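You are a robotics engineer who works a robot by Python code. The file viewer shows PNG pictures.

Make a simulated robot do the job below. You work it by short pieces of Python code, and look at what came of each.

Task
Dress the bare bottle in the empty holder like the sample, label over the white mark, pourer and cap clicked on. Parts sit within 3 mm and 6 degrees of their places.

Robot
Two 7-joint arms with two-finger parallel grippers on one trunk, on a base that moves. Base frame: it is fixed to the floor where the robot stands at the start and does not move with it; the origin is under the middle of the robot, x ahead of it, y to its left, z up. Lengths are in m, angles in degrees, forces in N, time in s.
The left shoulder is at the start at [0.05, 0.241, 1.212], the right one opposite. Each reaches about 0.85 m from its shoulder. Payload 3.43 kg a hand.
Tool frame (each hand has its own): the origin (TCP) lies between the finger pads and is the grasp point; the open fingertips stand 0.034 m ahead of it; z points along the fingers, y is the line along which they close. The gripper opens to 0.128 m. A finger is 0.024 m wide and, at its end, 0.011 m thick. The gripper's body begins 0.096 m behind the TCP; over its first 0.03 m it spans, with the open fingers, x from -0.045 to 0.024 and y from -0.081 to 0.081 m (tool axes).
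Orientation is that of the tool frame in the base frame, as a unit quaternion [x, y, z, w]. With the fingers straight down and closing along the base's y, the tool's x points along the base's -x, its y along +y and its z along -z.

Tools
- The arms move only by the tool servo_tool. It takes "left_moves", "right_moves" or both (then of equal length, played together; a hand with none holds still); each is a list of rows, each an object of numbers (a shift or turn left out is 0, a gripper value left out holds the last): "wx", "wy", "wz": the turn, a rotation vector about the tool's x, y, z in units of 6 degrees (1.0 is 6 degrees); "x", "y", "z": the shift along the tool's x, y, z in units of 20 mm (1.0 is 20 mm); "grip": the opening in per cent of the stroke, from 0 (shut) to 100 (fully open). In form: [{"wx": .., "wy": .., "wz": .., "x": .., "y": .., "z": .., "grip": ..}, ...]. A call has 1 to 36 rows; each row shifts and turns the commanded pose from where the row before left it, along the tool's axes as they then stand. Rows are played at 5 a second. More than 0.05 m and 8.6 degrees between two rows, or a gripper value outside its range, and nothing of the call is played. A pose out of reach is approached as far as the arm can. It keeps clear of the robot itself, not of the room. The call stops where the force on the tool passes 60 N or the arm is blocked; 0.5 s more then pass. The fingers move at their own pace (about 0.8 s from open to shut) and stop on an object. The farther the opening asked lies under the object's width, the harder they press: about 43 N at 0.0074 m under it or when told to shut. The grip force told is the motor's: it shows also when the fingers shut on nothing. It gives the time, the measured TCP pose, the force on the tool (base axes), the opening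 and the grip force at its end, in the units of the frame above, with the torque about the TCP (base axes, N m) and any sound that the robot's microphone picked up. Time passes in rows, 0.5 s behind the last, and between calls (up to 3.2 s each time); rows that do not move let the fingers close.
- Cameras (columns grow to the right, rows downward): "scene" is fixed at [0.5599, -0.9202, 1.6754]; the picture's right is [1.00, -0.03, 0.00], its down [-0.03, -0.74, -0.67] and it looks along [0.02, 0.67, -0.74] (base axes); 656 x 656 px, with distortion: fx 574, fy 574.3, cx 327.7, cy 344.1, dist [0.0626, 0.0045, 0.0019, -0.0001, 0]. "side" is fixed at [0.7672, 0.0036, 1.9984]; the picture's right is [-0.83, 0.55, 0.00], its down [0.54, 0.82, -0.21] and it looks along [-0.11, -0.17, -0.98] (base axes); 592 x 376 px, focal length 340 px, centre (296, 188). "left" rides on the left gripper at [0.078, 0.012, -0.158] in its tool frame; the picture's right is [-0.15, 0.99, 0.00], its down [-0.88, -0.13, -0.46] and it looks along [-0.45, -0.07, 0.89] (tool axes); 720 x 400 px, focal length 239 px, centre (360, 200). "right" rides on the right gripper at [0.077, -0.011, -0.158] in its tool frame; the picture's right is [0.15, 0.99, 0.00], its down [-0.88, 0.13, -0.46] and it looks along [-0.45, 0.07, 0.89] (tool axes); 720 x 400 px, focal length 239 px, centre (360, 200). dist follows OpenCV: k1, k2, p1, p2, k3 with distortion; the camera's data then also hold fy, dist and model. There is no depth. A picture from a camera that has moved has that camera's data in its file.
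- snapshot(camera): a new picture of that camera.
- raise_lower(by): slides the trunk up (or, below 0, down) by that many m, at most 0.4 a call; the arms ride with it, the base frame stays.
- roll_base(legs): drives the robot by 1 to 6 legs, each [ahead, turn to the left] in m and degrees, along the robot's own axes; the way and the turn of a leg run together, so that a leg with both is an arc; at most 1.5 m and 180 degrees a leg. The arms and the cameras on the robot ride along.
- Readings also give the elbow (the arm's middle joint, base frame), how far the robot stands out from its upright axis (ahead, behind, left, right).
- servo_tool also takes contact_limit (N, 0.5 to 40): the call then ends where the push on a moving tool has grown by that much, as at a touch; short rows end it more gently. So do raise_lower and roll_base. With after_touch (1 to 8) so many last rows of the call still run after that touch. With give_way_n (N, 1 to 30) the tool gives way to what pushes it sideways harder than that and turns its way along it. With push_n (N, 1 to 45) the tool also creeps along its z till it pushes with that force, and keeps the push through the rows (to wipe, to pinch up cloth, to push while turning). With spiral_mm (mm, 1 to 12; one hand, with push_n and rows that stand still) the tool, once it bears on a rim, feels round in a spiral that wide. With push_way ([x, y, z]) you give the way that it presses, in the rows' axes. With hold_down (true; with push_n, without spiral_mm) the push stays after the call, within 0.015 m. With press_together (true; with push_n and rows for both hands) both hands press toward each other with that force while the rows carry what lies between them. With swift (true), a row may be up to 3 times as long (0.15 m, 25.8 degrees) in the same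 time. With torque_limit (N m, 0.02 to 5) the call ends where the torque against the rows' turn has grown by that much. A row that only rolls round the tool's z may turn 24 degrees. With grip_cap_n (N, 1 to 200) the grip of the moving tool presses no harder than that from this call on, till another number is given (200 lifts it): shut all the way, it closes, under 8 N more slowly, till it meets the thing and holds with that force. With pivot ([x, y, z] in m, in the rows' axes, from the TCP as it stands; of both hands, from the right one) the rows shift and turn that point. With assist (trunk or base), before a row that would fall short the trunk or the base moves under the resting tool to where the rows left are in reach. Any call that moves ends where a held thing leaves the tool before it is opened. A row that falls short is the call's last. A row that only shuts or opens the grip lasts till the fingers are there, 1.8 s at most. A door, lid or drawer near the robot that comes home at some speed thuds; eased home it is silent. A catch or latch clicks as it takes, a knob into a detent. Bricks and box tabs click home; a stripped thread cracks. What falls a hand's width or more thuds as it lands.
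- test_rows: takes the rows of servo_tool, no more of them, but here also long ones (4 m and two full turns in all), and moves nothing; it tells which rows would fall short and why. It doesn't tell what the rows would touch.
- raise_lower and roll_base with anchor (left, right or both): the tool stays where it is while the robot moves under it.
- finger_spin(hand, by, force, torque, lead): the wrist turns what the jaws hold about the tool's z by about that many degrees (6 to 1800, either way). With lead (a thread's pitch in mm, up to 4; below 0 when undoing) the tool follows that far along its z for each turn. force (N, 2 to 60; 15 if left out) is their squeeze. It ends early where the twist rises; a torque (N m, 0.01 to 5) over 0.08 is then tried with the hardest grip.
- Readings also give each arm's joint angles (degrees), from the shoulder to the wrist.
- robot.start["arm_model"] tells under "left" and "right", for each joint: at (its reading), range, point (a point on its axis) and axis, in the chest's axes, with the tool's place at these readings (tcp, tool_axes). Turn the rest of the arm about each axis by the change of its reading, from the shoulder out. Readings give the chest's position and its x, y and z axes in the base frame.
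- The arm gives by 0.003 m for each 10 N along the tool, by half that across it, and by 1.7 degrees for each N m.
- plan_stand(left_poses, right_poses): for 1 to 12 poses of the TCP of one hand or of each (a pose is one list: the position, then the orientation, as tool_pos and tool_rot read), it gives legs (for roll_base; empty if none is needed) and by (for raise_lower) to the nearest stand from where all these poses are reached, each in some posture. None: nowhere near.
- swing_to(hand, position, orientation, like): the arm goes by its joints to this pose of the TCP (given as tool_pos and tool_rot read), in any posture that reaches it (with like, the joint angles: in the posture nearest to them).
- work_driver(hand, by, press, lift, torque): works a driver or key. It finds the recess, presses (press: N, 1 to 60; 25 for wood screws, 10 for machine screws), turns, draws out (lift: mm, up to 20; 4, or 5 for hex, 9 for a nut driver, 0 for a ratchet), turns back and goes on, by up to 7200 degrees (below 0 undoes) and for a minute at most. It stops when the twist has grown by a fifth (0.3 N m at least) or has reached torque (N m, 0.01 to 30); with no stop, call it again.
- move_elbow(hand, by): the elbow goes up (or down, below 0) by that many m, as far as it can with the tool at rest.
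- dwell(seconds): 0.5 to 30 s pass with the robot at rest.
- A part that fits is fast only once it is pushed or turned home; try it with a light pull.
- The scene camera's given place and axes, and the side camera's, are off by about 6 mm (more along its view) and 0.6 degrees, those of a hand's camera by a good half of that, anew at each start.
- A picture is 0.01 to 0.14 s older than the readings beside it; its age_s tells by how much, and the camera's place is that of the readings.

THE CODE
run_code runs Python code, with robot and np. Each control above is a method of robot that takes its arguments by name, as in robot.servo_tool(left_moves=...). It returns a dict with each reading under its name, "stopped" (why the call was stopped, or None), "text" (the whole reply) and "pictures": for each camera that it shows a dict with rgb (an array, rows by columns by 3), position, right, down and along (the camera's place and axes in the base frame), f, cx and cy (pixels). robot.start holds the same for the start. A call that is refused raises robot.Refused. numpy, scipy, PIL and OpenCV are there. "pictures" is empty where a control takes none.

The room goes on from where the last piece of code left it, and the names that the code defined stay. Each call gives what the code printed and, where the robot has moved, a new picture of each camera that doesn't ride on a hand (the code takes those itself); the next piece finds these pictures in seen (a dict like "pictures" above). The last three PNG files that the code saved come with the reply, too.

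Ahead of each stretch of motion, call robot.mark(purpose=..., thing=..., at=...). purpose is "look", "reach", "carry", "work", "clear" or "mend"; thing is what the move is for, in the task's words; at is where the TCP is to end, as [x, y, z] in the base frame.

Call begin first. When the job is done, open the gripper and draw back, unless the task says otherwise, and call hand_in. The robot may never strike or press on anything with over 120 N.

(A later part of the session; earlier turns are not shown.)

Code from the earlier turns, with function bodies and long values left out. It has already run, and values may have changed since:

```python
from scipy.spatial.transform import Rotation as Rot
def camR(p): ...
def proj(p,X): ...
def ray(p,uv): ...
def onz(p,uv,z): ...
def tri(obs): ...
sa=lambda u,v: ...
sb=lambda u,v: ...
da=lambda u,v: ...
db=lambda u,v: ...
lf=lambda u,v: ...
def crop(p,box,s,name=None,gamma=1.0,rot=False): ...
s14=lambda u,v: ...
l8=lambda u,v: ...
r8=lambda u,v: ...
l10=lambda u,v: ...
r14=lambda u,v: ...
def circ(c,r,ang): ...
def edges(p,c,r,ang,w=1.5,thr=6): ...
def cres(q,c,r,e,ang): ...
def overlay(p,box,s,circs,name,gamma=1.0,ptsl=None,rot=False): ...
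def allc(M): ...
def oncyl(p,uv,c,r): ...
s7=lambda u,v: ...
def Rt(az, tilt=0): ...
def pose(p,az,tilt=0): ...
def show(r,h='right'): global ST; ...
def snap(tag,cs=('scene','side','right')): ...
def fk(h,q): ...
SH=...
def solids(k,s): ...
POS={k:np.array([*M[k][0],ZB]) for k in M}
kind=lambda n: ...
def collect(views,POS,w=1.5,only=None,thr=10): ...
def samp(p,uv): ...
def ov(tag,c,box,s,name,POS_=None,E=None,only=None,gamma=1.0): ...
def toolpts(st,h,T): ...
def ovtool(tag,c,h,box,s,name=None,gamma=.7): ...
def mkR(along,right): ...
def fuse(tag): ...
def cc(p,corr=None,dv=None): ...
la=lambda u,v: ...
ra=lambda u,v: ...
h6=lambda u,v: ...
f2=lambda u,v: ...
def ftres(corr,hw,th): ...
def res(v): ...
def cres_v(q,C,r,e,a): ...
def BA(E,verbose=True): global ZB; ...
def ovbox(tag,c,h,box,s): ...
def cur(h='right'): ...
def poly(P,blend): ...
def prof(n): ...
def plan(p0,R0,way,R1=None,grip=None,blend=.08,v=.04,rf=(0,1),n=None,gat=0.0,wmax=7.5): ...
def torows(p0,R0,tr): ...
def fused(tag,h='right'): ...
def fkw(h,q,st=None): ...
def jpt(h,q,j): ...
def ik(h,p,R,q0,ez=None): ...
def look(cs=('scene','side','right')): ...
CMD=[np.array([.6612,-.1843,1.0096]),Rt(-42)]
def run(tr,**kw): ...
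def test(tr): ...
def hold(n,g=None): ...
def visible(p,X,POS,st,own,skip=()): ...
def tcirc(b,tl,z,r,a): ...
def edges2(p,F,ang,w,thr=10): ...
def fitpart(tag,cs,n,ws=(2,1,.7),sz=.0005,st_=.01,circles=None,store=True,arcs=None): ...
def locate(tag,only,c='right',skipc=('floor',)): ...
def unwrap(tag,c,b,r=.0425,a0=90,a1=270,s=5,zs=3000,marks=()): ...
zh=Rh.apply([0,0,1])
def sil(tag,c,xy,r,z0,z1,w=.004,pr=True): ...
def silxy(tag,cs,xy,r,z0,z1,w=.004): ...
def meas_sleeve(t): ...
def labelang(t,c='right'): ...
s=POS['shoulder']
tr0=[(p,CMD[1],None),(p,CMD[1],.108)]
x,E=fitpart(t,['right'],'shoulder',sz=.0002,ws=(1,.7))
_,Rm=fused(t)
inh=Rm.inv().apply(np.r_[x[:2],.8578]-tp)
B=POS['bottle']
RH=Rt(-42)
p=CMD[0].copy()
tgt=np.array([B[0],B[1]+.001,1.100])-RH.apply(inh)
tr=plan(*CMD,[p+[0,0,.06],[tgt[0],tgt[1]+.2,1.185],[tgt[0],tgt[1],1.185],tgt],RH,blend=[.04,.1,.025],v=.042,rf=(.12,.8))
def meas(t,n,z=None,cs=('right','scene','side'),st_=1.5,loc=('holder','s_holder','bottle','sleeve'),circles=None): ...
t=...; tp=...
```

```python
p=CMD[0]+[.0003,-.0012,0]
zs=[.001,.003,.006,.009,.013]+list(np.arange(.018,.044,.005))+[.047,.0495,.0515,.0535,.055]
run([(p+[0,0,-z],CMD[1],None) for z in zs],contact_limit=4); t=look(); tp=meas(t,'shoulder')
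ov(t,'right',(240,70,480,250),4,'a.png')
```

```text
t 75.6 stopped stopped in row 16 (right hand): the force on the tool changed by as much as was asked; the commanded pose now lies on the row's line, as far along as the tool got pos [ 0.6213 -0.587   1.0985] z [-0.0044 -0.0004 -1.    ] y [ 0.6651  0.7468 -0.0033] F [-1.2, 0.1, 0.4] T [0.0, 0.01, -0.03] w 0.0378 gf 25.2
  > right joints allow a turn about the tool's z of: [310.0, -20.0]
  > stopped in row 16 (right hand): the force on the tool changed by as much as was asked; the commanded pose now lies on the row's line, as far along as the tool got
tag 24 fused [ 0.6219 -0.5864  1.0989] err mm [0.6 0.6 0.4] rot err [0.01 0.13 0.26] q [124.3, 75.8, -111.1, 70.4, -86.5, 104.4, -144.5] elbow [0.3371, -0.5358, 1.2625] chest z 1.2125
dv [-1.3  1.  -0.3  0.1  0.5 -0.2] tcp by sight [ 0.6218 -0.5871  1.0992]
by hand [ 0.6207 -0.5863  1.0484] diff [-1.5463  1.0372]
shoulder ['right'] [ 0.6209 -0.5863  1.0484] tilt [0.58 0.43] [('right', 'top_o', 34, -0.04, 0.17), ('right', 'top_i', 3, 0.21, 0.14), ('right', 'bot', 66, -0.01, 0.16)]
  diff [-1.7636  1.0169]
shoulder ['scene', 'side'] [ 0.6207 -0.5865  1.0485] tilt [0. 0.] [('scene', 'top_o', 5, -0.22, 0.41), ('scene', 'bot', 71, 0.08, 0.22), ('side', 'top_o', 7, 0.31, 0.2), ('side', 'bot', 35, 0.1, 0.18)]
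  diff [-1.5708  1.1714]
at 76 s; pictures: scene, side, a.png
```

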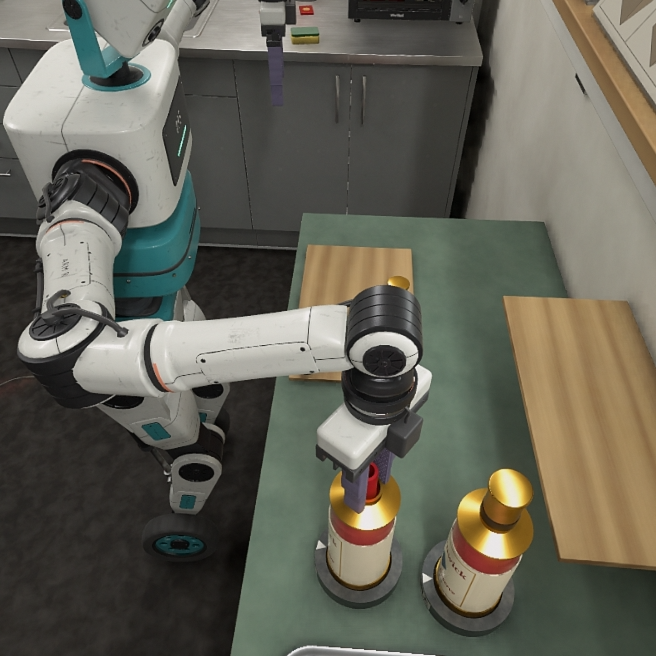

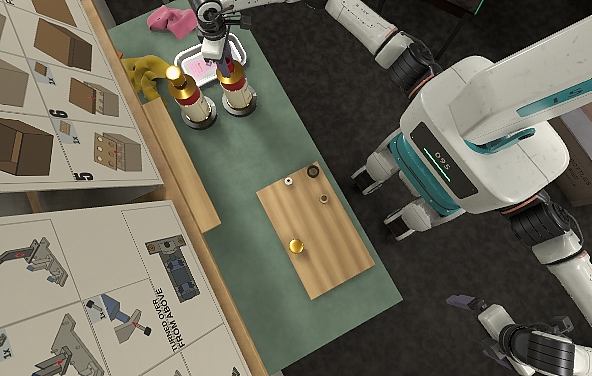

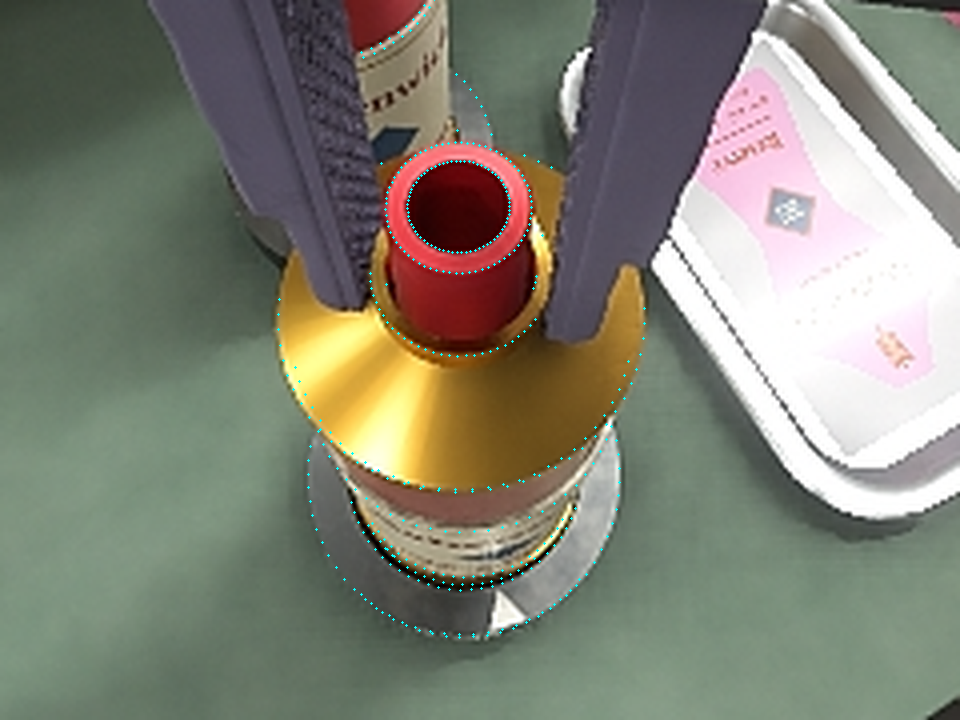

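```python
CMD[0]=np.array([.6215,-.5869,1.0987]); p=CMD[0]+[-.0011,.0007,-.0005]; s=POS['black']
tr0=[(p,CMD[1],None),(p,CMD[1],.062)]
tr=plan(p,CMD[1],[p+[0,0,.07],[s[0]+.02,s[1]-.12,1.12],[s[0],s[1],.99],[s[0],s[1],.915]],RH,blend=[.028,.1,.05],v=.042)
if test(tr0+tr):
    robot.mark(purpose='clear',thing='gold shoulder',at=(p+[0,0,.07]).tolist())
    run(tr0)
    robot.mark(purpose='reach',thing='black neck ring',at=[float(s[0]),float(s[1]),.895])
    run(tr); t=look()
    POS['shoulder']=np.array([.6195,-.5855,1.048]); fitpart(t,['scene','side'],'shoulder',sz=.001,st_=2,ws=(1.5,1,.7)); fitpart(t,['scene','side'],'bottle',sz=.0002,ws=(1,.7),circles=['top_o','top_i'])
    tp=locate(t,['cap','tan','black','pourer'])
    ov(t,'right',(200,40,520,280),3,'a.png'); ov(t,'scene',(290,440,540,640),5,'b.png')
```

```text
19 rows: every row is in reach
t 76.7 stopped None pos [ 0.6205 -0.5878  1.0991] z [-0.0044 -0.0004 -1.    ] y [ 0.6651  0.7468 -0.0033] F [0.5, 0.7, 0.8] T [-0.05, 0.01, -0.03] w 0.0619 gf 0.1
  > right joints allow a turn about the tool's z of: [310.0, -20.0]
t 80.5 stopped None pos [ 0.5493 -0.216   0.915 ] z [-0.0044 -0.0004 -1.    ] y [ 0.6651  0.7468 -0.0033] F [0.5, -0.4, 0.0] T [-0.01, -0.01, 0.01] w 0.0619 gf 0.1
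  > right joints allow a turn about the tool's z of: [230.0, -100.0]
tag 25 fused [ 0.5492 -0.2153  0.9149] err mm [-1.2  0.7 -0.1] rot err [-0.    0.23  0.29] q [103.0, 54.2, -118.2, 127.6, -94.6, 71.6, -65.8] elbow [0.4459, -0.4797, 1.2465] chest z 1.2128
shoulder ['scene', 'side'] [ 0.62   -0.5861  1.0483] tilt [1.3  0.67] [('scene', 'top_o', 37, -0.02, 0.2), ('scene', 'top_i', 27, -0.23, 0.08), ('scene', 'bot', 105, 0.1, 0.18), ('side', 'top_o', 16, -0.17, 0.13), ('side', 'top_i', 8, 0.17, 0.13), ('side', 'bot', 43, -0.01, 0.16)]
bottle ['scene', 'side'] [ 0.6192 -0.5853  0.8638] tilt [0. 0.] [('scene', 'top_o', 40, 0.0, 0.23), ('scene', 'top_i', 31, -0.2, 0.08), ('side', 'top_o', 10, 0.1, 0.11), ('side', 'top_i', 16, 0.2, 0.08)]
dv [ 0.4  1.   0.2  0.7  0.3 -0.8] tcp by sight [ 0.5497 -0.2155  0.9151]
at 81 s; pictures: scene, side, a.png, b.png
```

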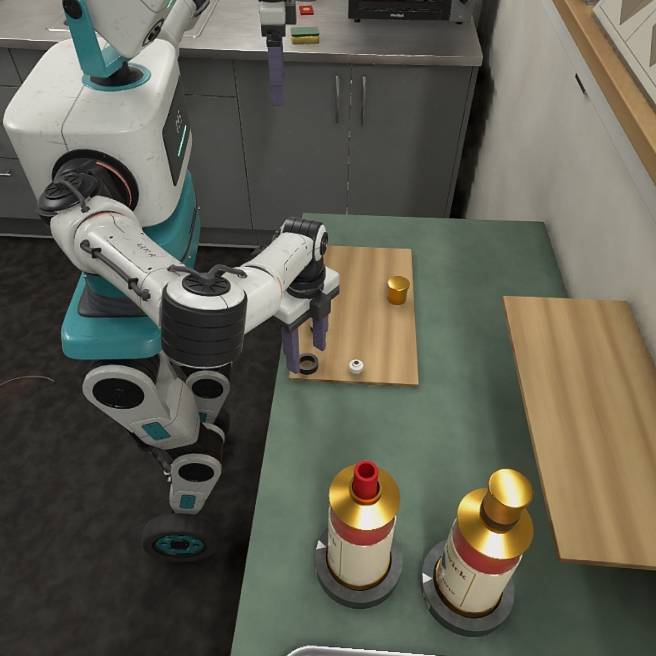

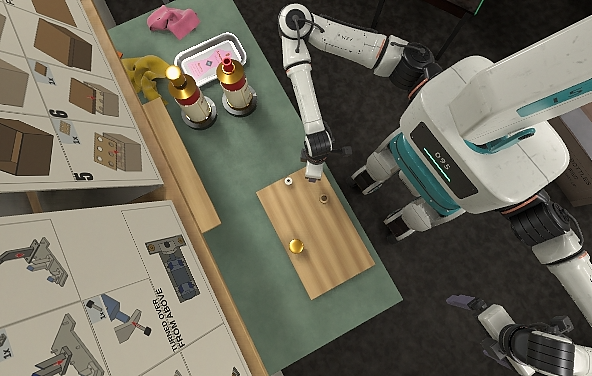

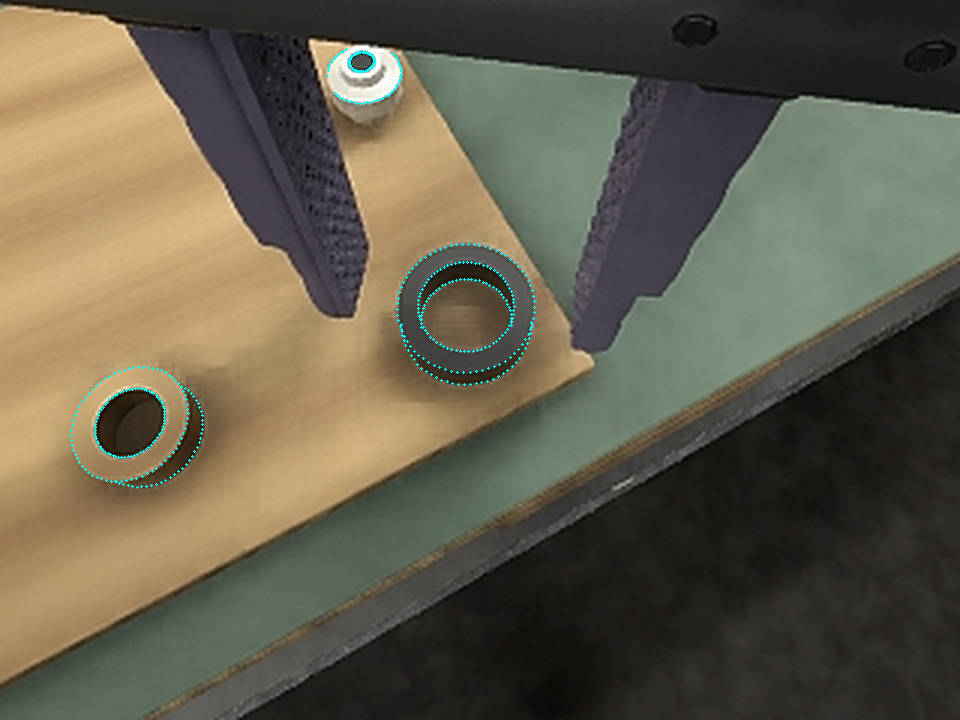

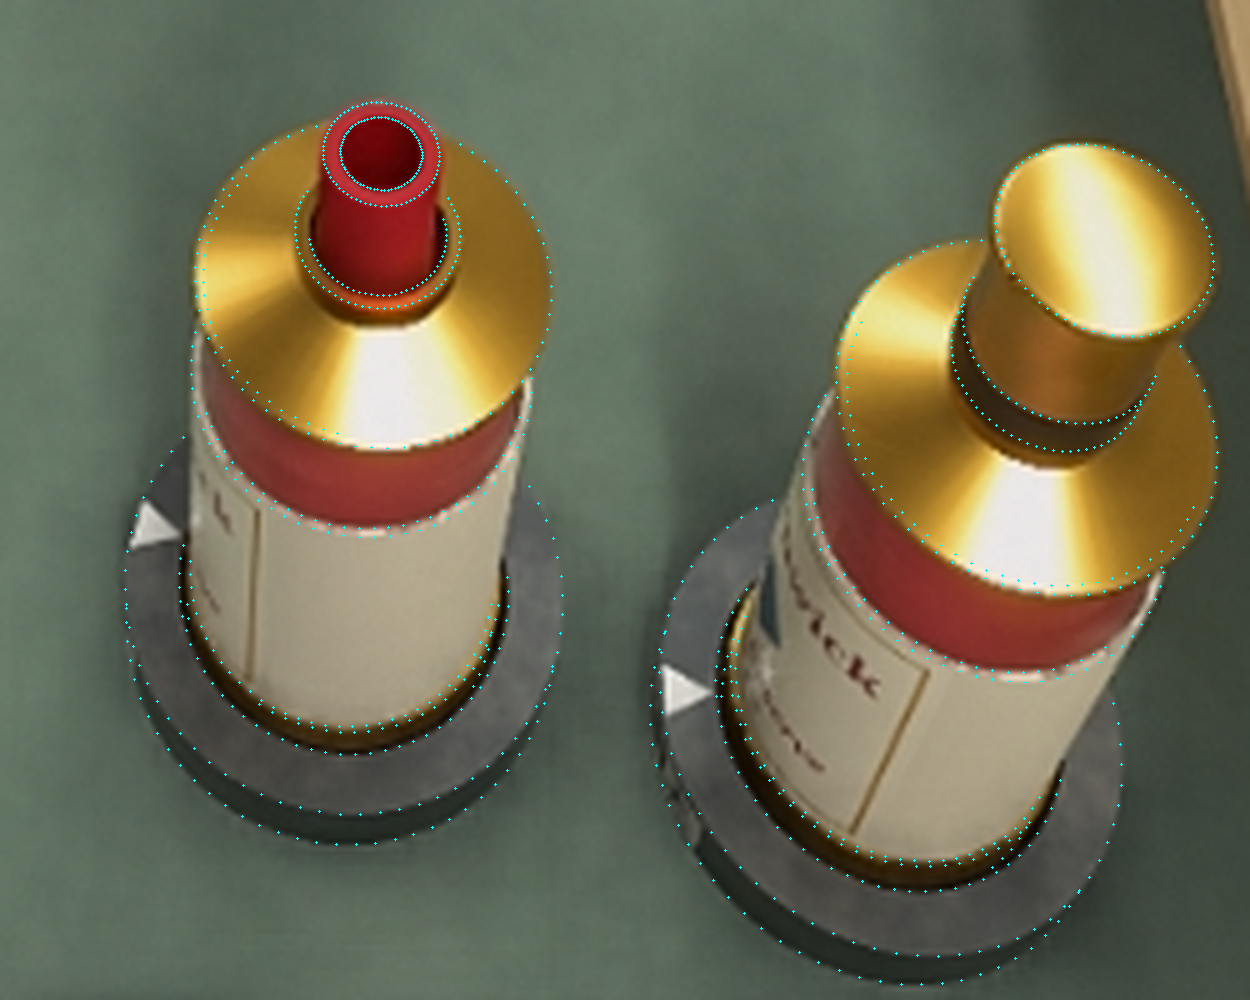

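```python
CMD[0]=np.array([.5497,-.2158,.915]); CMD[1]=Rot.from_rotvec(np.radians([0,.17,.27]))*RH
run(plan(*CMD,[[s[0],s[1],.8952]],RH,v=.008,grip=.054)); t=look()
tp=locate(t,['cap','tan','black','pourer'])
if abs(tp[2]-.8952)<.002 and np.linalg.norm(tp[:2]-s[:2])<.003:
    run(hold(1,0.0),grip_cap_n=25); t=look()
    tp=locate(t,['cap','tan','pourer'])
    x,E=fitpart(t,['right'],'black',sz=.0003,ws=(2,1,.7))
    _,Rm=fused(t); inh=Rm.inv().apply(x[:3]-tp); print(inh); B=POS['bottle']; p=CMD[0].copy()
    tgt=np.array([B[0],B[1],1.112])-RH.apply(inh)
    robot.mark(purpose='carry',thing='black neck ring',at=(np.array([B[0],B[1],1.072])-RH.apply(inh)).tolist())
    tr=plan(*CMD,[p+[0,0,.06],[tgt[0]-.02,tgt[1]+.14,1.17],[tgt[0],tgt[1],1.172],tgt],RH,blend=[.04,.07,.02],v=.04)
    if test(tr):
        run(tr); t=look(); tp=meas(t,'black',loc=('holder','s_holder','bottle','sleeve','shoulder'))
        ov(t,'scene',(320,410,430,540),8,'b.png')
ov(t,'right',(280,100,440,220),6,'a.png')
```

```text
t 81.6 stopped None pos [ 0.5498 -0.2148  0.8949] z [ 0.0082 -0.001  -1.    ] y [0.6731 0.7396 0.0048] F [0.0, -0.9, 0.3] T [0.01, 0.02, 0.04] w 0.0558 gf 0.0
  > right joints allow a turn about the tool's z of: [240.0, -110.0]
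tag 26 fused [ 0.5504 -0.215   0.8946] err mm [ 0.1  1.  -0.6] rot err [-0.06 -0.39 -0.28] q [101.3, 52.9, -120.8, 126.7, -98.1, 68.5, -64.0] elbow [0.4519, -0.4748, 1.2429] chest z 1.214
dv [ 0.9  1.  -0.1  0.4 -0.1  0.2] tcp by sight [ 0.551  -0.2149  0.8949]
t 83.2 stopped None pos [ 0.5498 -0.2148  0.8949] z [ 0.0082 -0.001  -1.    ] y [0.6731 0.7396 0.0048] F [-0.1, -0.3, -0.6] T [0.0, 0.0, -0.01] w 0.0394 gf 25.0
  > right joints allow a turn about the tool's z of: [240.0, -110.0]
tag 27 fused [ 0.5504 -0.215   0.8946] err mm [ 0.1  1.  -0.6] rot err [-0.06 -0.4  -0.29] q [101.3, 52.9, -120.8, 126.7, -98.1, 68.5, -64.0] elbow [0.4519, -0.4748, 1.2429] chest z 1.214
dv [ 1.   0.7  0.3  0.3 -0.3 -0.4] tcp by sight [ 0.551  -0.2147  0.8947]
black ['right'] [ 0.5512 -0.215   0.8578] tilt [0. 0.] [('right', 'top_o', 68, 0.0, 0.13), ('right', 'top_i', 66, -0.01, 0.14), ('right', 'bot', 34, -0.1, 0.16), ('right', 'bot_i', 35, 0.01, 0.15)]
[-0.0001 -0.0001  0.0369]
17 rows: every row is in reach
t 87.0 stopped None pos [ 0.6156 -0.5824  1.1513] z [ 0.0082 -0.001  -1.    ] y [0.6731 0.7396 0.0048] F [0.0, 0.0, 0.3] T [-0.01, 0.02, 0.02] w 0.0394 gf 24.6
  > right joints allow a turn about the tool's z of: [310.0, -20.0]
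tag 28 fused [ 0.6161 -0.5825  1.1514] err mm [-3.1  2.6  2.6] rot err [-0.08 -0.42 -0.29] q [127.9, 73.6, -107.0, 68.2, -87.8, 111.6, -144.1] elbow [0.3382, -0.5324, 1.277] chest z 1.2132
dv [-0.5 -0.3  0.3 -0.1  0.2  0.2] tcp by sight [ 0.6159 -0.5826  1.1513]
by hand [ 0.6162 -0.5829  1.1144] diff [ 3.0187 -2.44  ]
black ['right'] [ 0.6161 -0.583   1.1145] tilt [0.23 0.02] [('right', 'top_o', 57, -0.01, 0.15), ('right', 'top_i', 65, -0.01, 0.19), ('right', 'bot', 30, -0.03, 0.27), ('right', 'bot_i', 36, -0.0, 0.14)]
  diff [ 3.0396 -2.349 ]
black ['scene', 'side'] [ 0.6166 -0.5837  1.1142] tilt [-0. -0.] [('scene', 'top_o', 16, 0.01, 0.21), ('scene', 'top_i', 11, 0.23, 0.25), ('scene', 'bot', 21, -0.07, 0.18), ('scene', 'bot_i', 4, 0.09, 0.04), ('side', 'top_o', 7, -0.11, 0.28), ('side', 'top_i', 5, 0.3, 0.42), ('side', 'bot', 6, -0.05, 0.29), ('side', 'bot_i', 3, 0.1, 0.16)]
  diff [ 2.5813 -1.5742]
at 87 s; pictures: scene, side, b.png, a.png
```

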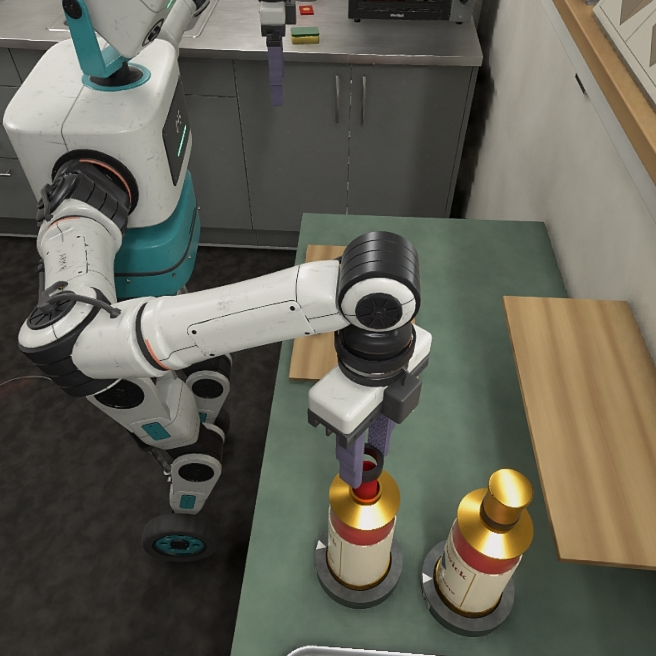

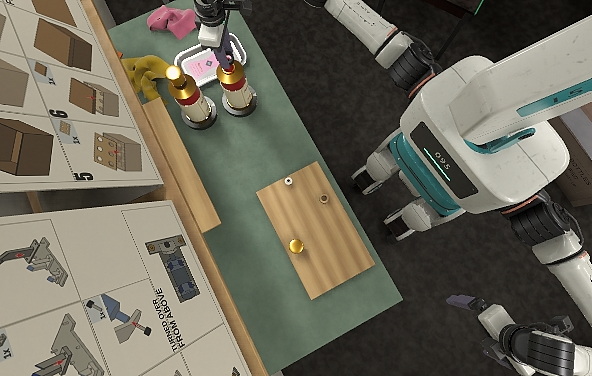

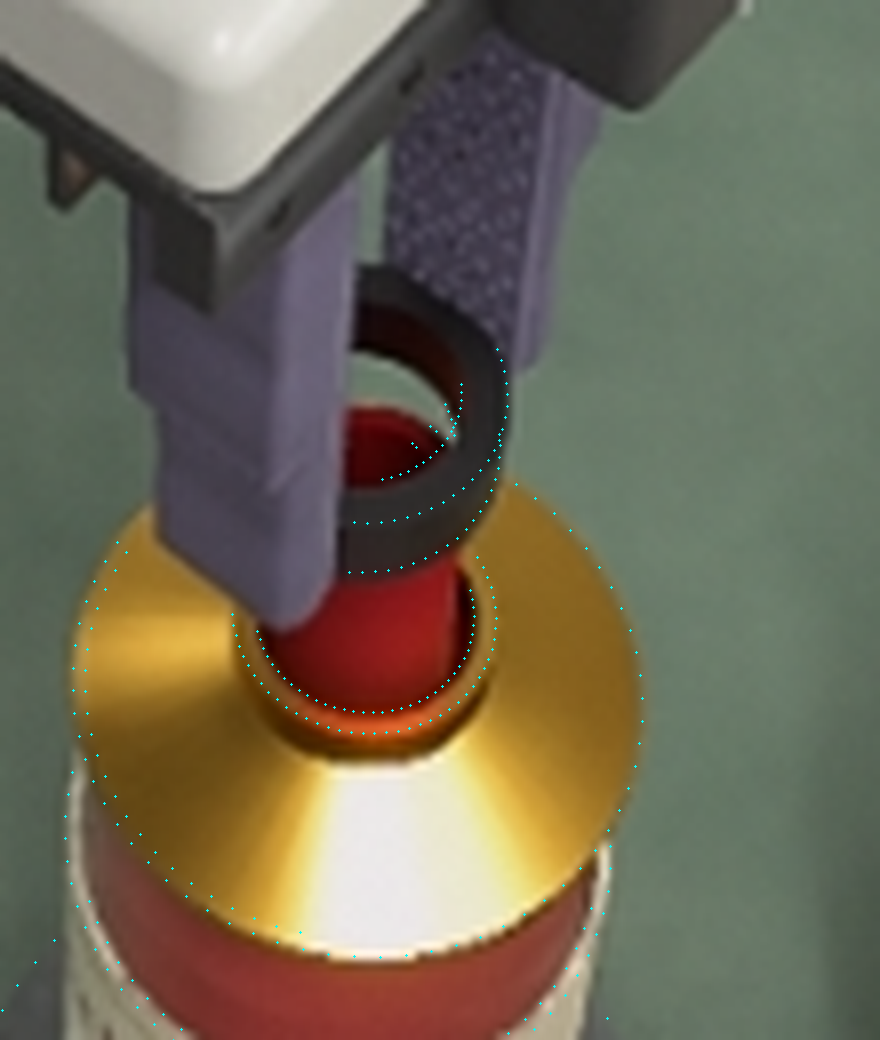

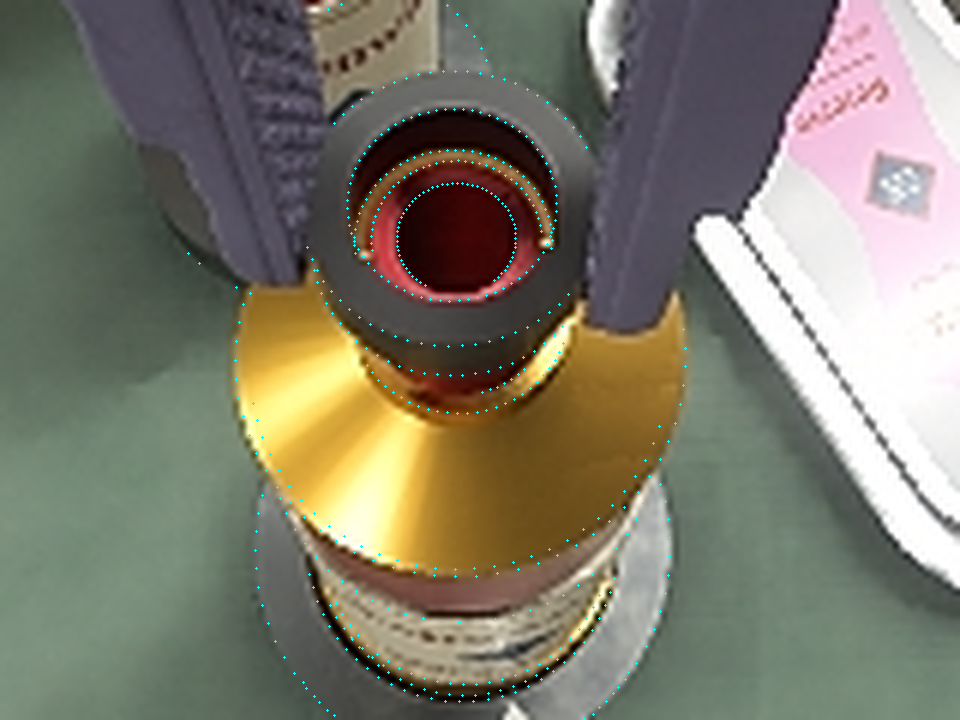

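```python
CMD[0]=np.array([.6159,-.5826,1.1513]); CMD[1]=Rot.from_rotvec(np.radians([-.07,-.4,-.29]))*RH; RH2=CMD[1]
p=CMD[0]+[.0028,-.0022,0]
run([(p+[-.0014,.0011,-.002],CMD[1],None),(p+[0,0,-.005],CMD[1],None)],contact_limit=3); t=look(); tp=meas(t,'black',loc=('holder','s_holder','bottle','sleeve','shoulder'))
ov(t,'right',(280,100,440,220),6,'a.png')
```

```text
t 87.8 stopped None pos [ 0.6187 -0.5858  1.1443] z [ 0.0063 -0.0003 -1.    ] y [0.6731 0.7396 0.004 ] F [-0.7, 0.0, -0.7] T [0.0, -0.01, 0.01] w 0.0394 gf 25.2
  > right joints allow a turn about the tool's z of: [310.0, -20.0]
tag 29 fused [ 0.6196 -0.5853  1.1441] err mm [ 0.9 -0.5 -2.2] rot err [0.04 0.1  0.03] q [126.9, 73.4, -107.2, 67.3, -87.7, 110.5, -144.8] elbow [0.343, -0.5325, 1.272] chest z 1.2132
dv [-0.2  0.2 -0.3 -0.2  0.1 -0. ] tcp by sight [ 0.6196 -0.5854  1.1443]
by hand [ 0.6197 -0.5856  1.1074] diff [-0.5645  0.2596]
black ['right'] [ 0.6198 -0.5857  1.1075] tilt [0.17 0.4 ] [('right', 'top_o', 62, -0.0, 0.17), ('right', 'top_i', 64, 0.01, 0.19), ('right', 'bot', 30, -0.0, 0.21), ('right', 'bot_i', 35, -0.01, 0.12)]
  diff [-0.5812  0.3461]
black ['scene', 'side'] [ 0.62   -0.5862  1.1075] tilt [-0.  0.] [('scene', 'top_o', 8, -0.12, 0.19), ('scene', 'top_i', 7, 0.18, 0.21), ('scene', 'bot', 19, -0.01, 0.19), ('scene', 'bot_i', 2, 0.09, 0.0), ('side', 'top_o', 8, 0.0, 0.21), ('side', 'top_i', 4, 0.35, 0.08), ('side', 'bot', 6, 0.05, 0.13), ('side', 'bot_i', 3, -0.3, 0.13)]
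  diff [-0.8145  0.8399]
at 88 s; pictures: scene, side, a.png
```

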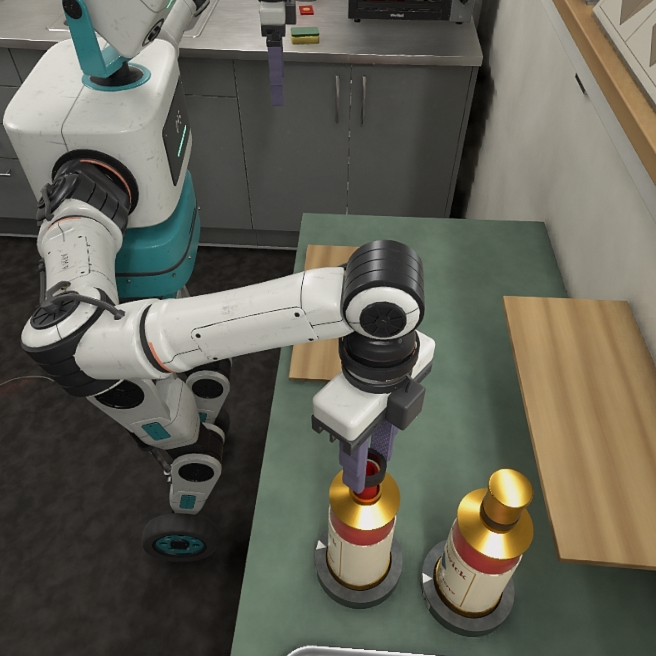

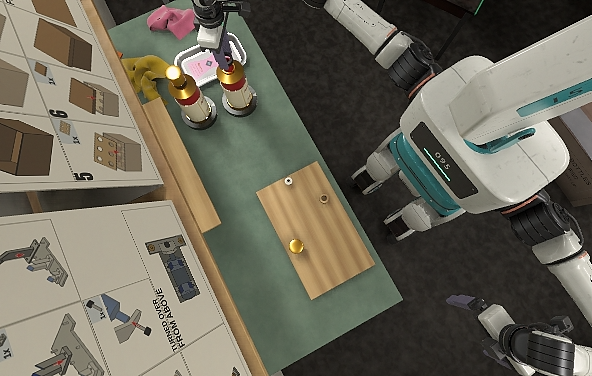

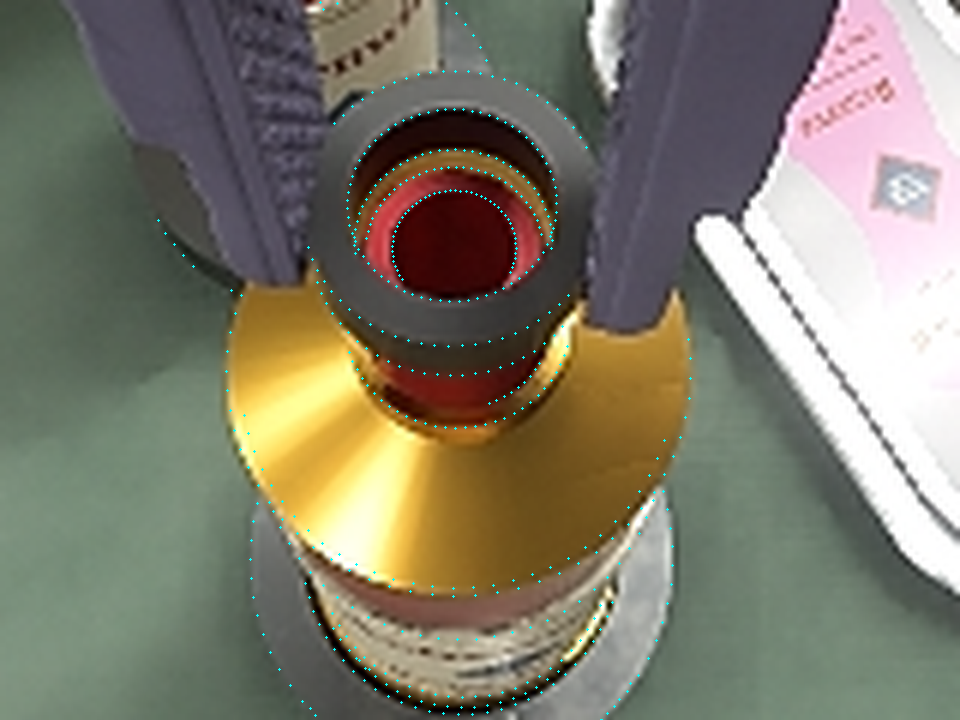

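```python
CMD[0]=tp.copy()
run(hold(13),push_n=3); t=look(); tp=meas(t,'black',loc=('holder','s_holder','sleeve','shoulder'))
fitpart(t,['right'],'bottle',sz=.0002,ws=(1.5,.7),circles=['top_o','top_i'],store=False)
ov(t,'right',(280,100,440,220),6,'a.png')
```

```text
t 90.6 stopped None pos [ 0.6189 -0.5859  1.1425] z [ 0.0056 -0.0022 -1.    ] y [0.6731 0.7396 0.0022] F [0.5, -0.3, 3.2] T [0.02, 0.0, 0.0] w 0.0394 gf 25.6
  > right joints allow a turn about the tool's z of: [310.0, -20.0]
tag 30 fused [ 0.6192 -0.5854  1.1433] err mm [0.3 0.5 0.8] rot err [-0.02  0.06 -0.05] q [126.7, 73.5, -107.1, 67.5, -87.8, 110.3, -144.7] elbow [0.339, -0.5314, 1.2722] chest z 1.2132
dv [-0.2  1.   0.3 -0.2 -0.5  0. ] tcp by sight [ 0.6195 -0.5856  1.1434]
by hand [ 0.6197 -0.5858  1.1065] diff [-0.5707  0.4962]
black ['right'] [ 0.6198 -0.5859  1.1066] tilt [0.21 0.16] [('right', 'top_o', 60, -0.0, 0.14), ('right', 'top_i', 65, 0.01, 0.2), ('right', 'bot', 32, -0.01, 0.25), ('right', 'bot_i', 34, 0.0, 0.16)]
  diff [-0.6067  0.5885]
black ['scene', 'side'] [ 0.6199 -0.5862  1.1064] tilt [-0.  0.] [('scene', 'top_o', 9, -0.07, 0.2), ('scene', 'top_i', 6, 0.01, 0.21), ('scene', 'bot', 17, -0.01, 0.18), ('scene', 'bot_i', 3, 0.03, 0.08), ('side', 'top_o', 8, -0.04, 0.22), ('side', 'top_i', 4, 0.1, 0.35), ('side', 'bot', 6, -0.05, 0.2), ('side', 'bot_i', 3, -0.11, 0.17)]
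  diff [-0.7065  0.8913]
bottle ['right'] [ 0.6189 -0.585   0.8638] tilt [0. 0.] [('right', 'top_o', 27, 0.2, 0.2), ('right', 'top_i', 27, -0.26, 0.12)]
at 91 s; pictures: scene, side, a.png
```

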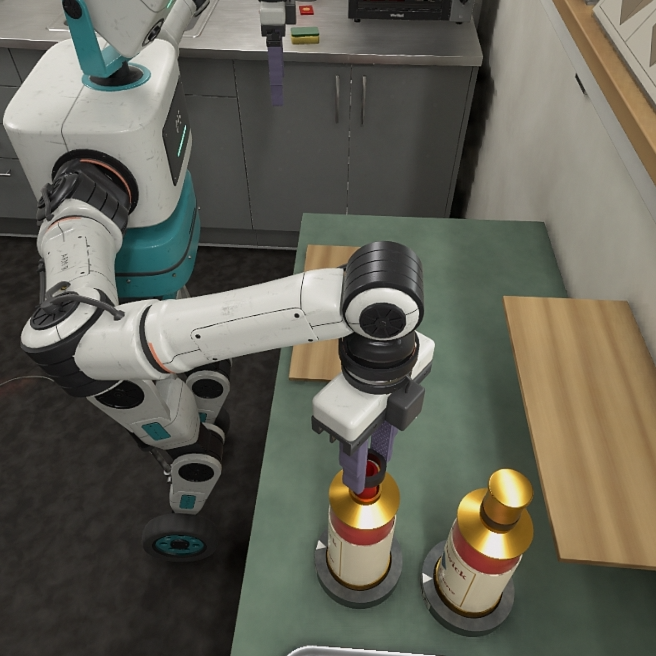

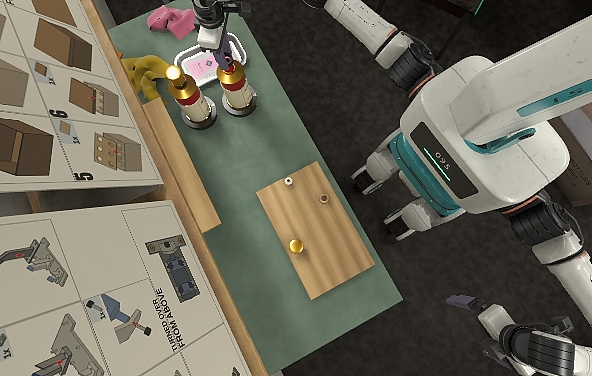

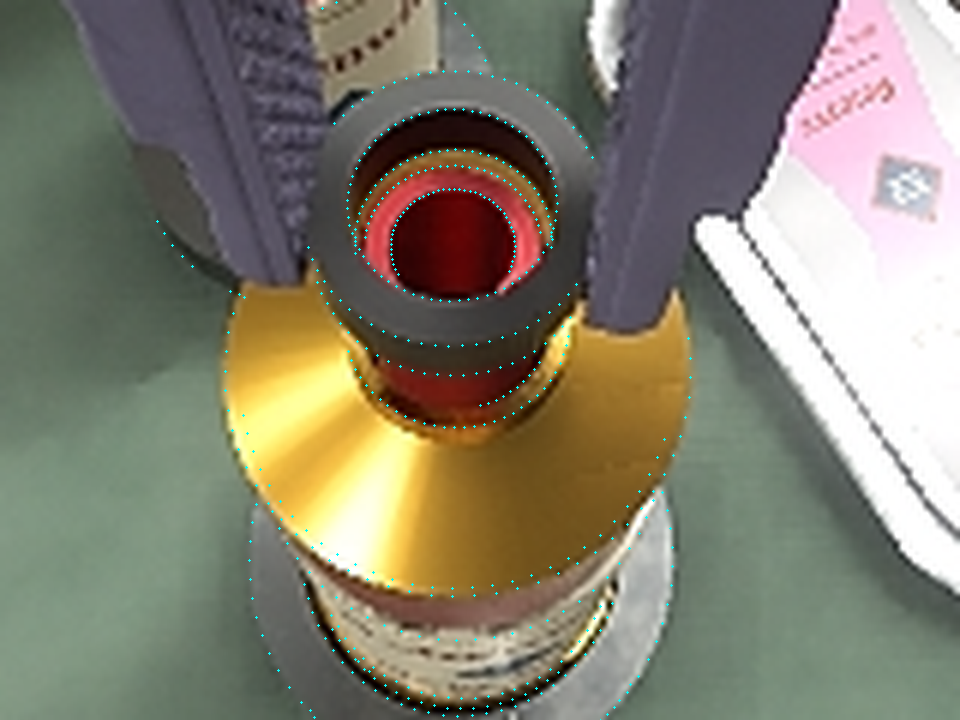

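```python
CMD[0]=tp.copy(); p=CMD[0].copy(); d=np.array([-.0009,.0009,0])
run([(p+d*f,CMD[1],None) for f in (.33,.66,1)]+[(p+d,CMD[1],None)]*7,push_n=2); t=look(); tp=meas(t,'black',loc=('holder','s_holder','sleeve','shoulder'))
fitpart(t,['right'],'bottle',sz=.0002,ws=(1.5,.7),circles=['top_o','top_i'],store=False)
ov(t,'right',(280,100,440,220),6,'a.png')
```

```text
t 93.0 stopped None pos [ 0.619  -0.5859  1.1379] z [ 0.0082 -0.001  -1.    ] y [0.6731 0.7396 0.0048] F [0.5, 0.2, -0.1] T [0.03, 0.02, -0.01] w 0.0394 gf 25.0
  > right joints allow a turn about the tool's z of: [310.0, -20.0]
tag 31 fused [ 0.6188 -0.5849  1.138 ] err mm [-0.2  1.   0.1] rot err [ 0.02 -0.02 -0.01] q [126.2, 74.1, -107.1, 68.4, -87.8, 109.8, -144.3] elbow [0.3407, -0.5341, 1.2694] chest z 1.2132
dv [-0.4  0.5  0.2 -0.2  0.   0.1] tcp by sight [ 0.6188 -0.5851  1.138 ]
by hand [ 0.6191 -0.5854  1.1011] diff [0.0696 0.0426]
black ['right'] [ 0.619  -0.5854  1.1013] tilt [0.12 0.12] [('right', 'top_o', 60, -0.01, 0.19), ('right', 'top_i', 66, 0.0, 0.18), ('right', 'bot', 25, -0.13, 0.29)]
  diff [0.1438 0.1303]
black ['scene', 'side'] [ 0.6194 -0.5859  1.1011] tilt [0. 0.] [('scene', 'top_o', 9, -0.1, 0.16), ('scene', 'top_i', 9, -0.09, 0.36), ('scene', 'bot', 19, 0.01, 0.19), ('side', 'top_o', 7, 0.09, 0.07), ('side', 'top_i', 4, 0.25, 0.32), ('side', 'bot', 6, -0.1, 0.29)]
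  diff [-0.2008  0.5793]
bottle ['right'] [ 0.619  -0.5852  0.8638] tilt [-0. -0.] [('right', 'top_o', 32, 0.01, 0.2), ('right', 'top_i', 42, -0.2, 0.11)]
at 93 s; pictures: scene, side, a.png
```

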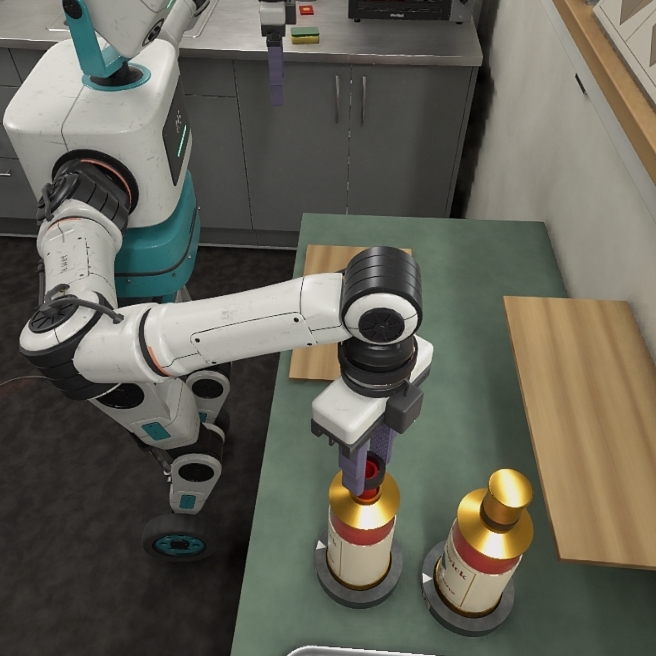

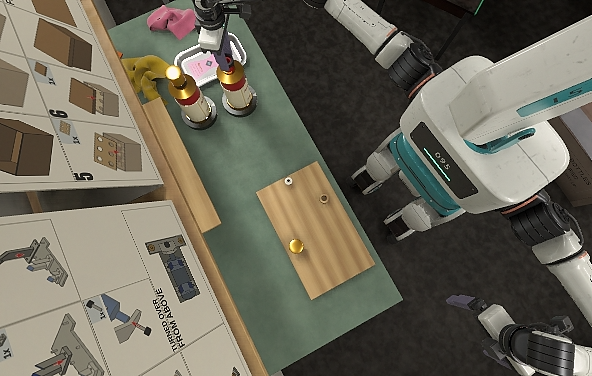

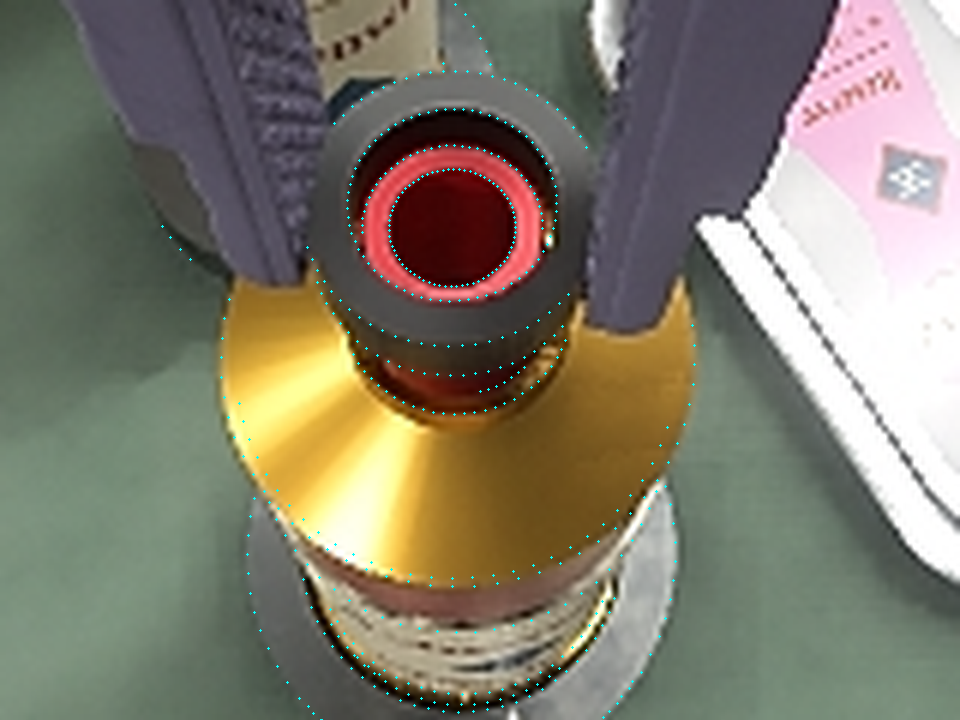

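```python
CMD[0]=tp.copy(); p=CMD[0].copy()
zs=[.002,.006,.011,.016,.021,.025,.028,.030,.032,.034]
run([(p+[0,0,-z],CMD[1],None) for z in zs],contact_limit=5); t=look(); tp=meas(t,'black',loc=('holder','s_holder','sleeve','bottle'))
fitpart(t,['right','scene','side'],'shoulder',sz=.001,st_=2,ws=(1,.7))
ov(t,'right',(280,100,440,220),6,'a.png')
```

```text
t 95.6 stopped stopped in row 10 (right hand): the force on the tool changed by as much as was asked; the commanded pose now lies on the row's line, as far along as the tool got pos [ 0.6186 -0.585   1.1096] z [ 0.0082 -0.001  -1.    ] y [0.6731 0.7396 0.0048] F [-0.5, 0.3, 1.0] T [0.01, -0.02, 0.03] w 0.0394 gf 25.3
  > right joints allow a turn about the tool's z of: [310.0, -20.0]
  > stopped in row 10 (right hand): the force on the tool changed by as much as was asked; the commanded pose now lies on the row's line, as far along as the tool got
tag 32 fused [ 0.6186 -0.5843  1.1092] err mm [-0.   0.7 -0.4] rot err [-0.01 -0.07  0.02] q [123.2, 76.5, -107.3, 71.6, -87.7, 106.3, -143.2] elbow [0.3318, -0.5375, 1.258] chest z 1.2131
dv [-0.5  0.1 -0.5 -1.2  0.1  0.1] tcp by sight [ 0.6182 -0.5843  1.1092]
by hand [ 0.6185 -0.5845  1.0724] diff [ 0.6882 -0.7734]
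black ['right'] [ 0.6182 -0.5846  1.0724] tilt [0.25 1.13] [('right', 'top_o', 36, 0.03, 0.19), ('right', 'top_i', 18, -0.02, 0.21), ('right', 'bot', 33, -0.01, 0.17)]
  diff [ 0.9589 -0.6718]
black ['scene', 'side'] [ 0.6186 -0.585   1.0723] tilt [0. 0.] [('scene', 'top_o', 12, -0.0, 0.09), ('scene', 'bot', 16, 0.0, 0.19), ('side', 'top_o', 8, 0.25, 0.1), ('side', 'top_i', 3, -0.11, 0.05), ('side', 'bot', 5, -0.01, 0.28)]
  diff [ 0.5866 -0.2656]
shoulder ['right', 'scene', 'side'] [ 0.6193 -0.5857  1.0487] tilt [-0.16  0.21] [('right', 'bot', 65, 0.05, 0.15), ('scene', 'bot', 74, 0.02, 0.17), ('side', 'bot', 37, 0.01, 0.15)]
at 96 s; pictures: scene, side, a.png
```

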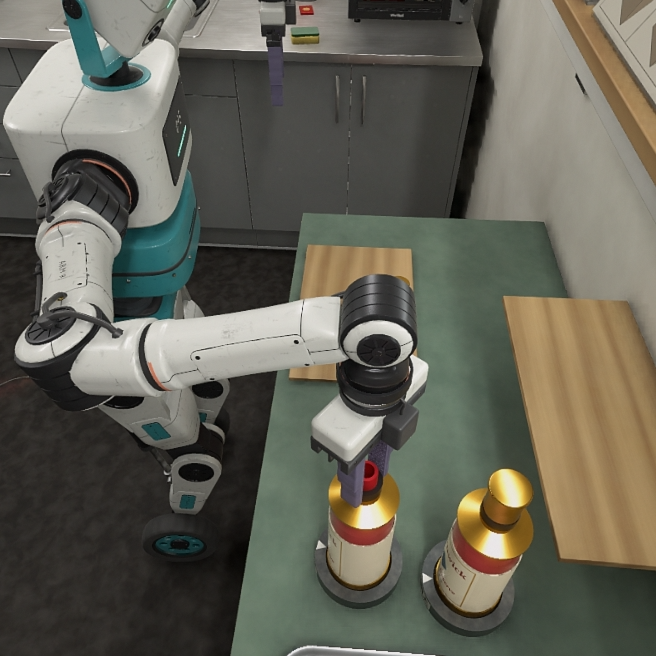

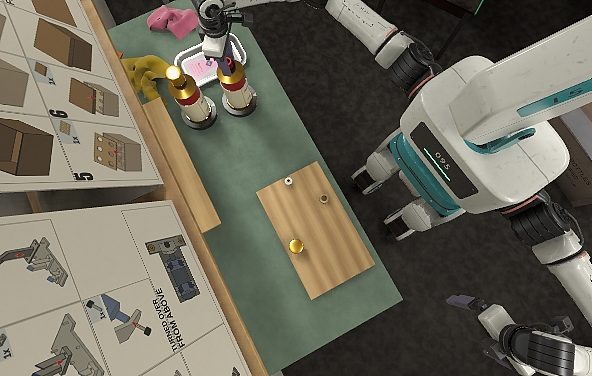

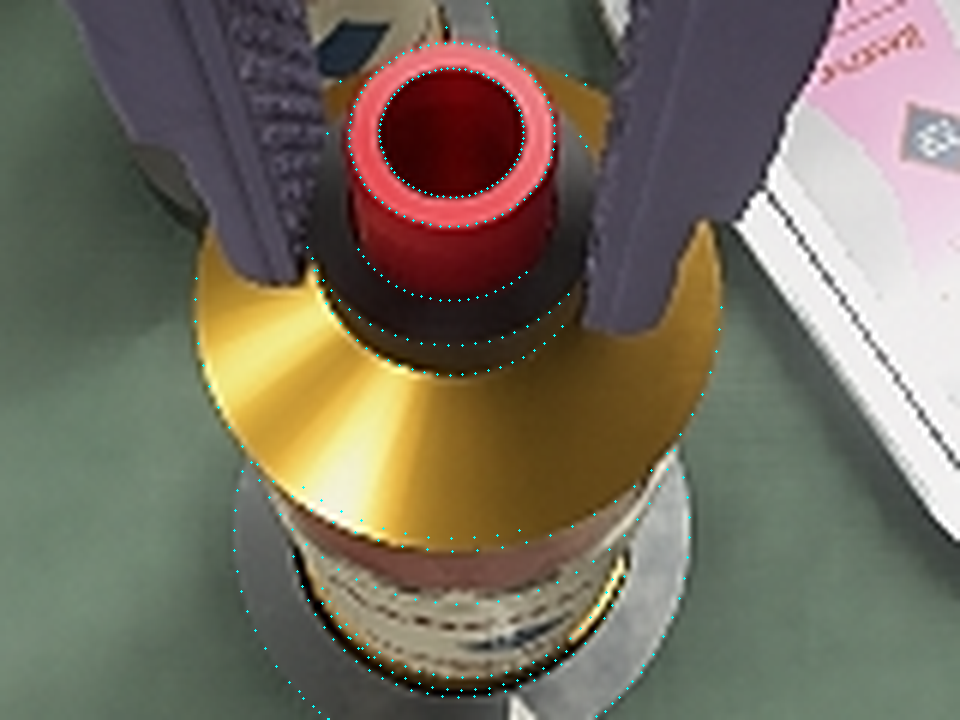

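```python
POS['black']=np.array([.6186,-.585,1.072]); CMD[0]=np.array([.6184,-.5846,1.1092]); p=CMD[0].copy(); s=POS['pourer']
tr=plan(p,CMD[1],[p+[0,0,.06],[s[0]-.005,s[1]-.12,1.12],[s[0],s[1],.99],[s[0],s[1],.926]],blend=[.025,.1,.05],v=.042,grip=.046,gat=.3)
if test(tr):
    robot.mark(purpose='clear',thing='black neck ring',at=(p+[0,0,.06]).tolist())
    run(hold(1,.062))
    robot.mark(purpose='reach',thing='pourer',at=[float(s[0]),float(s[1]),.9052])
    run(tr); t=look()
    fitpart(t,['scene','side'],'black',sz=.001,st_=2,ws=(1.5,1,.7)); fitpart(t,['scene','side'],'bottle',sz=.0002,ws=(1,.7),circles=['top_o','top_i'])
    tp=locate(t,['cap','tan','pourer'])
    ov(t,'right',(200,40,520,280),3,'a.png'); ov(t,'scene',(290,440,540,640),5,'b.png')
```

```text
16 rows: every row is in reach
t 96.3 stopped None pos [ 0.6186 -0.5849  1.1095] z [ 0.0082 -0.001  -1.    ] y [0.6731 0.7396 0.0048] F [0.9, -0.4, -0.3] T [0.01, -0.03, -0.01] w 0.062 gf 0.1
  > right joints allow a turn about the tool's z of: [310.0, -20.0]
t 99.9 stopped None pos [ 0.6405 -0.2361  0.9259] z [ 0.0007  0.0019 -1.    ] y [0.6703 0.7421 0.0019] F [0.2, 0.7, -0.6] T [0.0, 0.01, 0.02] w 0.046 gf 0.0
  > right joints allow a turn about the tool's z of: [250.0, -90.0]
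tag 33 fused [ 0.6408 -0.2358  0.9261] err mm [-0.1 -3.2  0.1] rot err [0.17 0.33 0.12] q [100.4, 50.1, -112.6, 107.8, -88.0, 74.0, -81.4] elbow [0.4666, -0.4647, 1.244] chest z 1.2125
black ['scene', 'side'] [ 0.6187 -0.585   1.072 ] tilt [-0.29  0.05] [('scene', 'top_o', 33, 0.0, 0.12), ('scene', 'bot', 36, -0.0, 0.2), ('side', 'top_o', 14, 0.05, 0.22), ('side', 'top_i', 5, 0.1, 0.19), ('side', 'bot', 10, -0.05, 0.18)]
bottle ['scene', 'side'] [ 0.6192 -0.5853  0.8638] tilt [ 0. -0.] [('scene', 'top_o', 44, 0.08, 0.22), ('scene', 'top_i', 31, -0.21, 0.1), ('side', 'top_o', 10, 0.1, 0.09), ('side', 'top_i', 16, 0.21, 0.07)]
dv [ 1.7 -0.1 -0.2 -0.3  0.1 -0.7] tcp by sight [ 0.6411 -0.2352  0.9262]
at 100 s; pictures: scene, side, a.png, b.png
```

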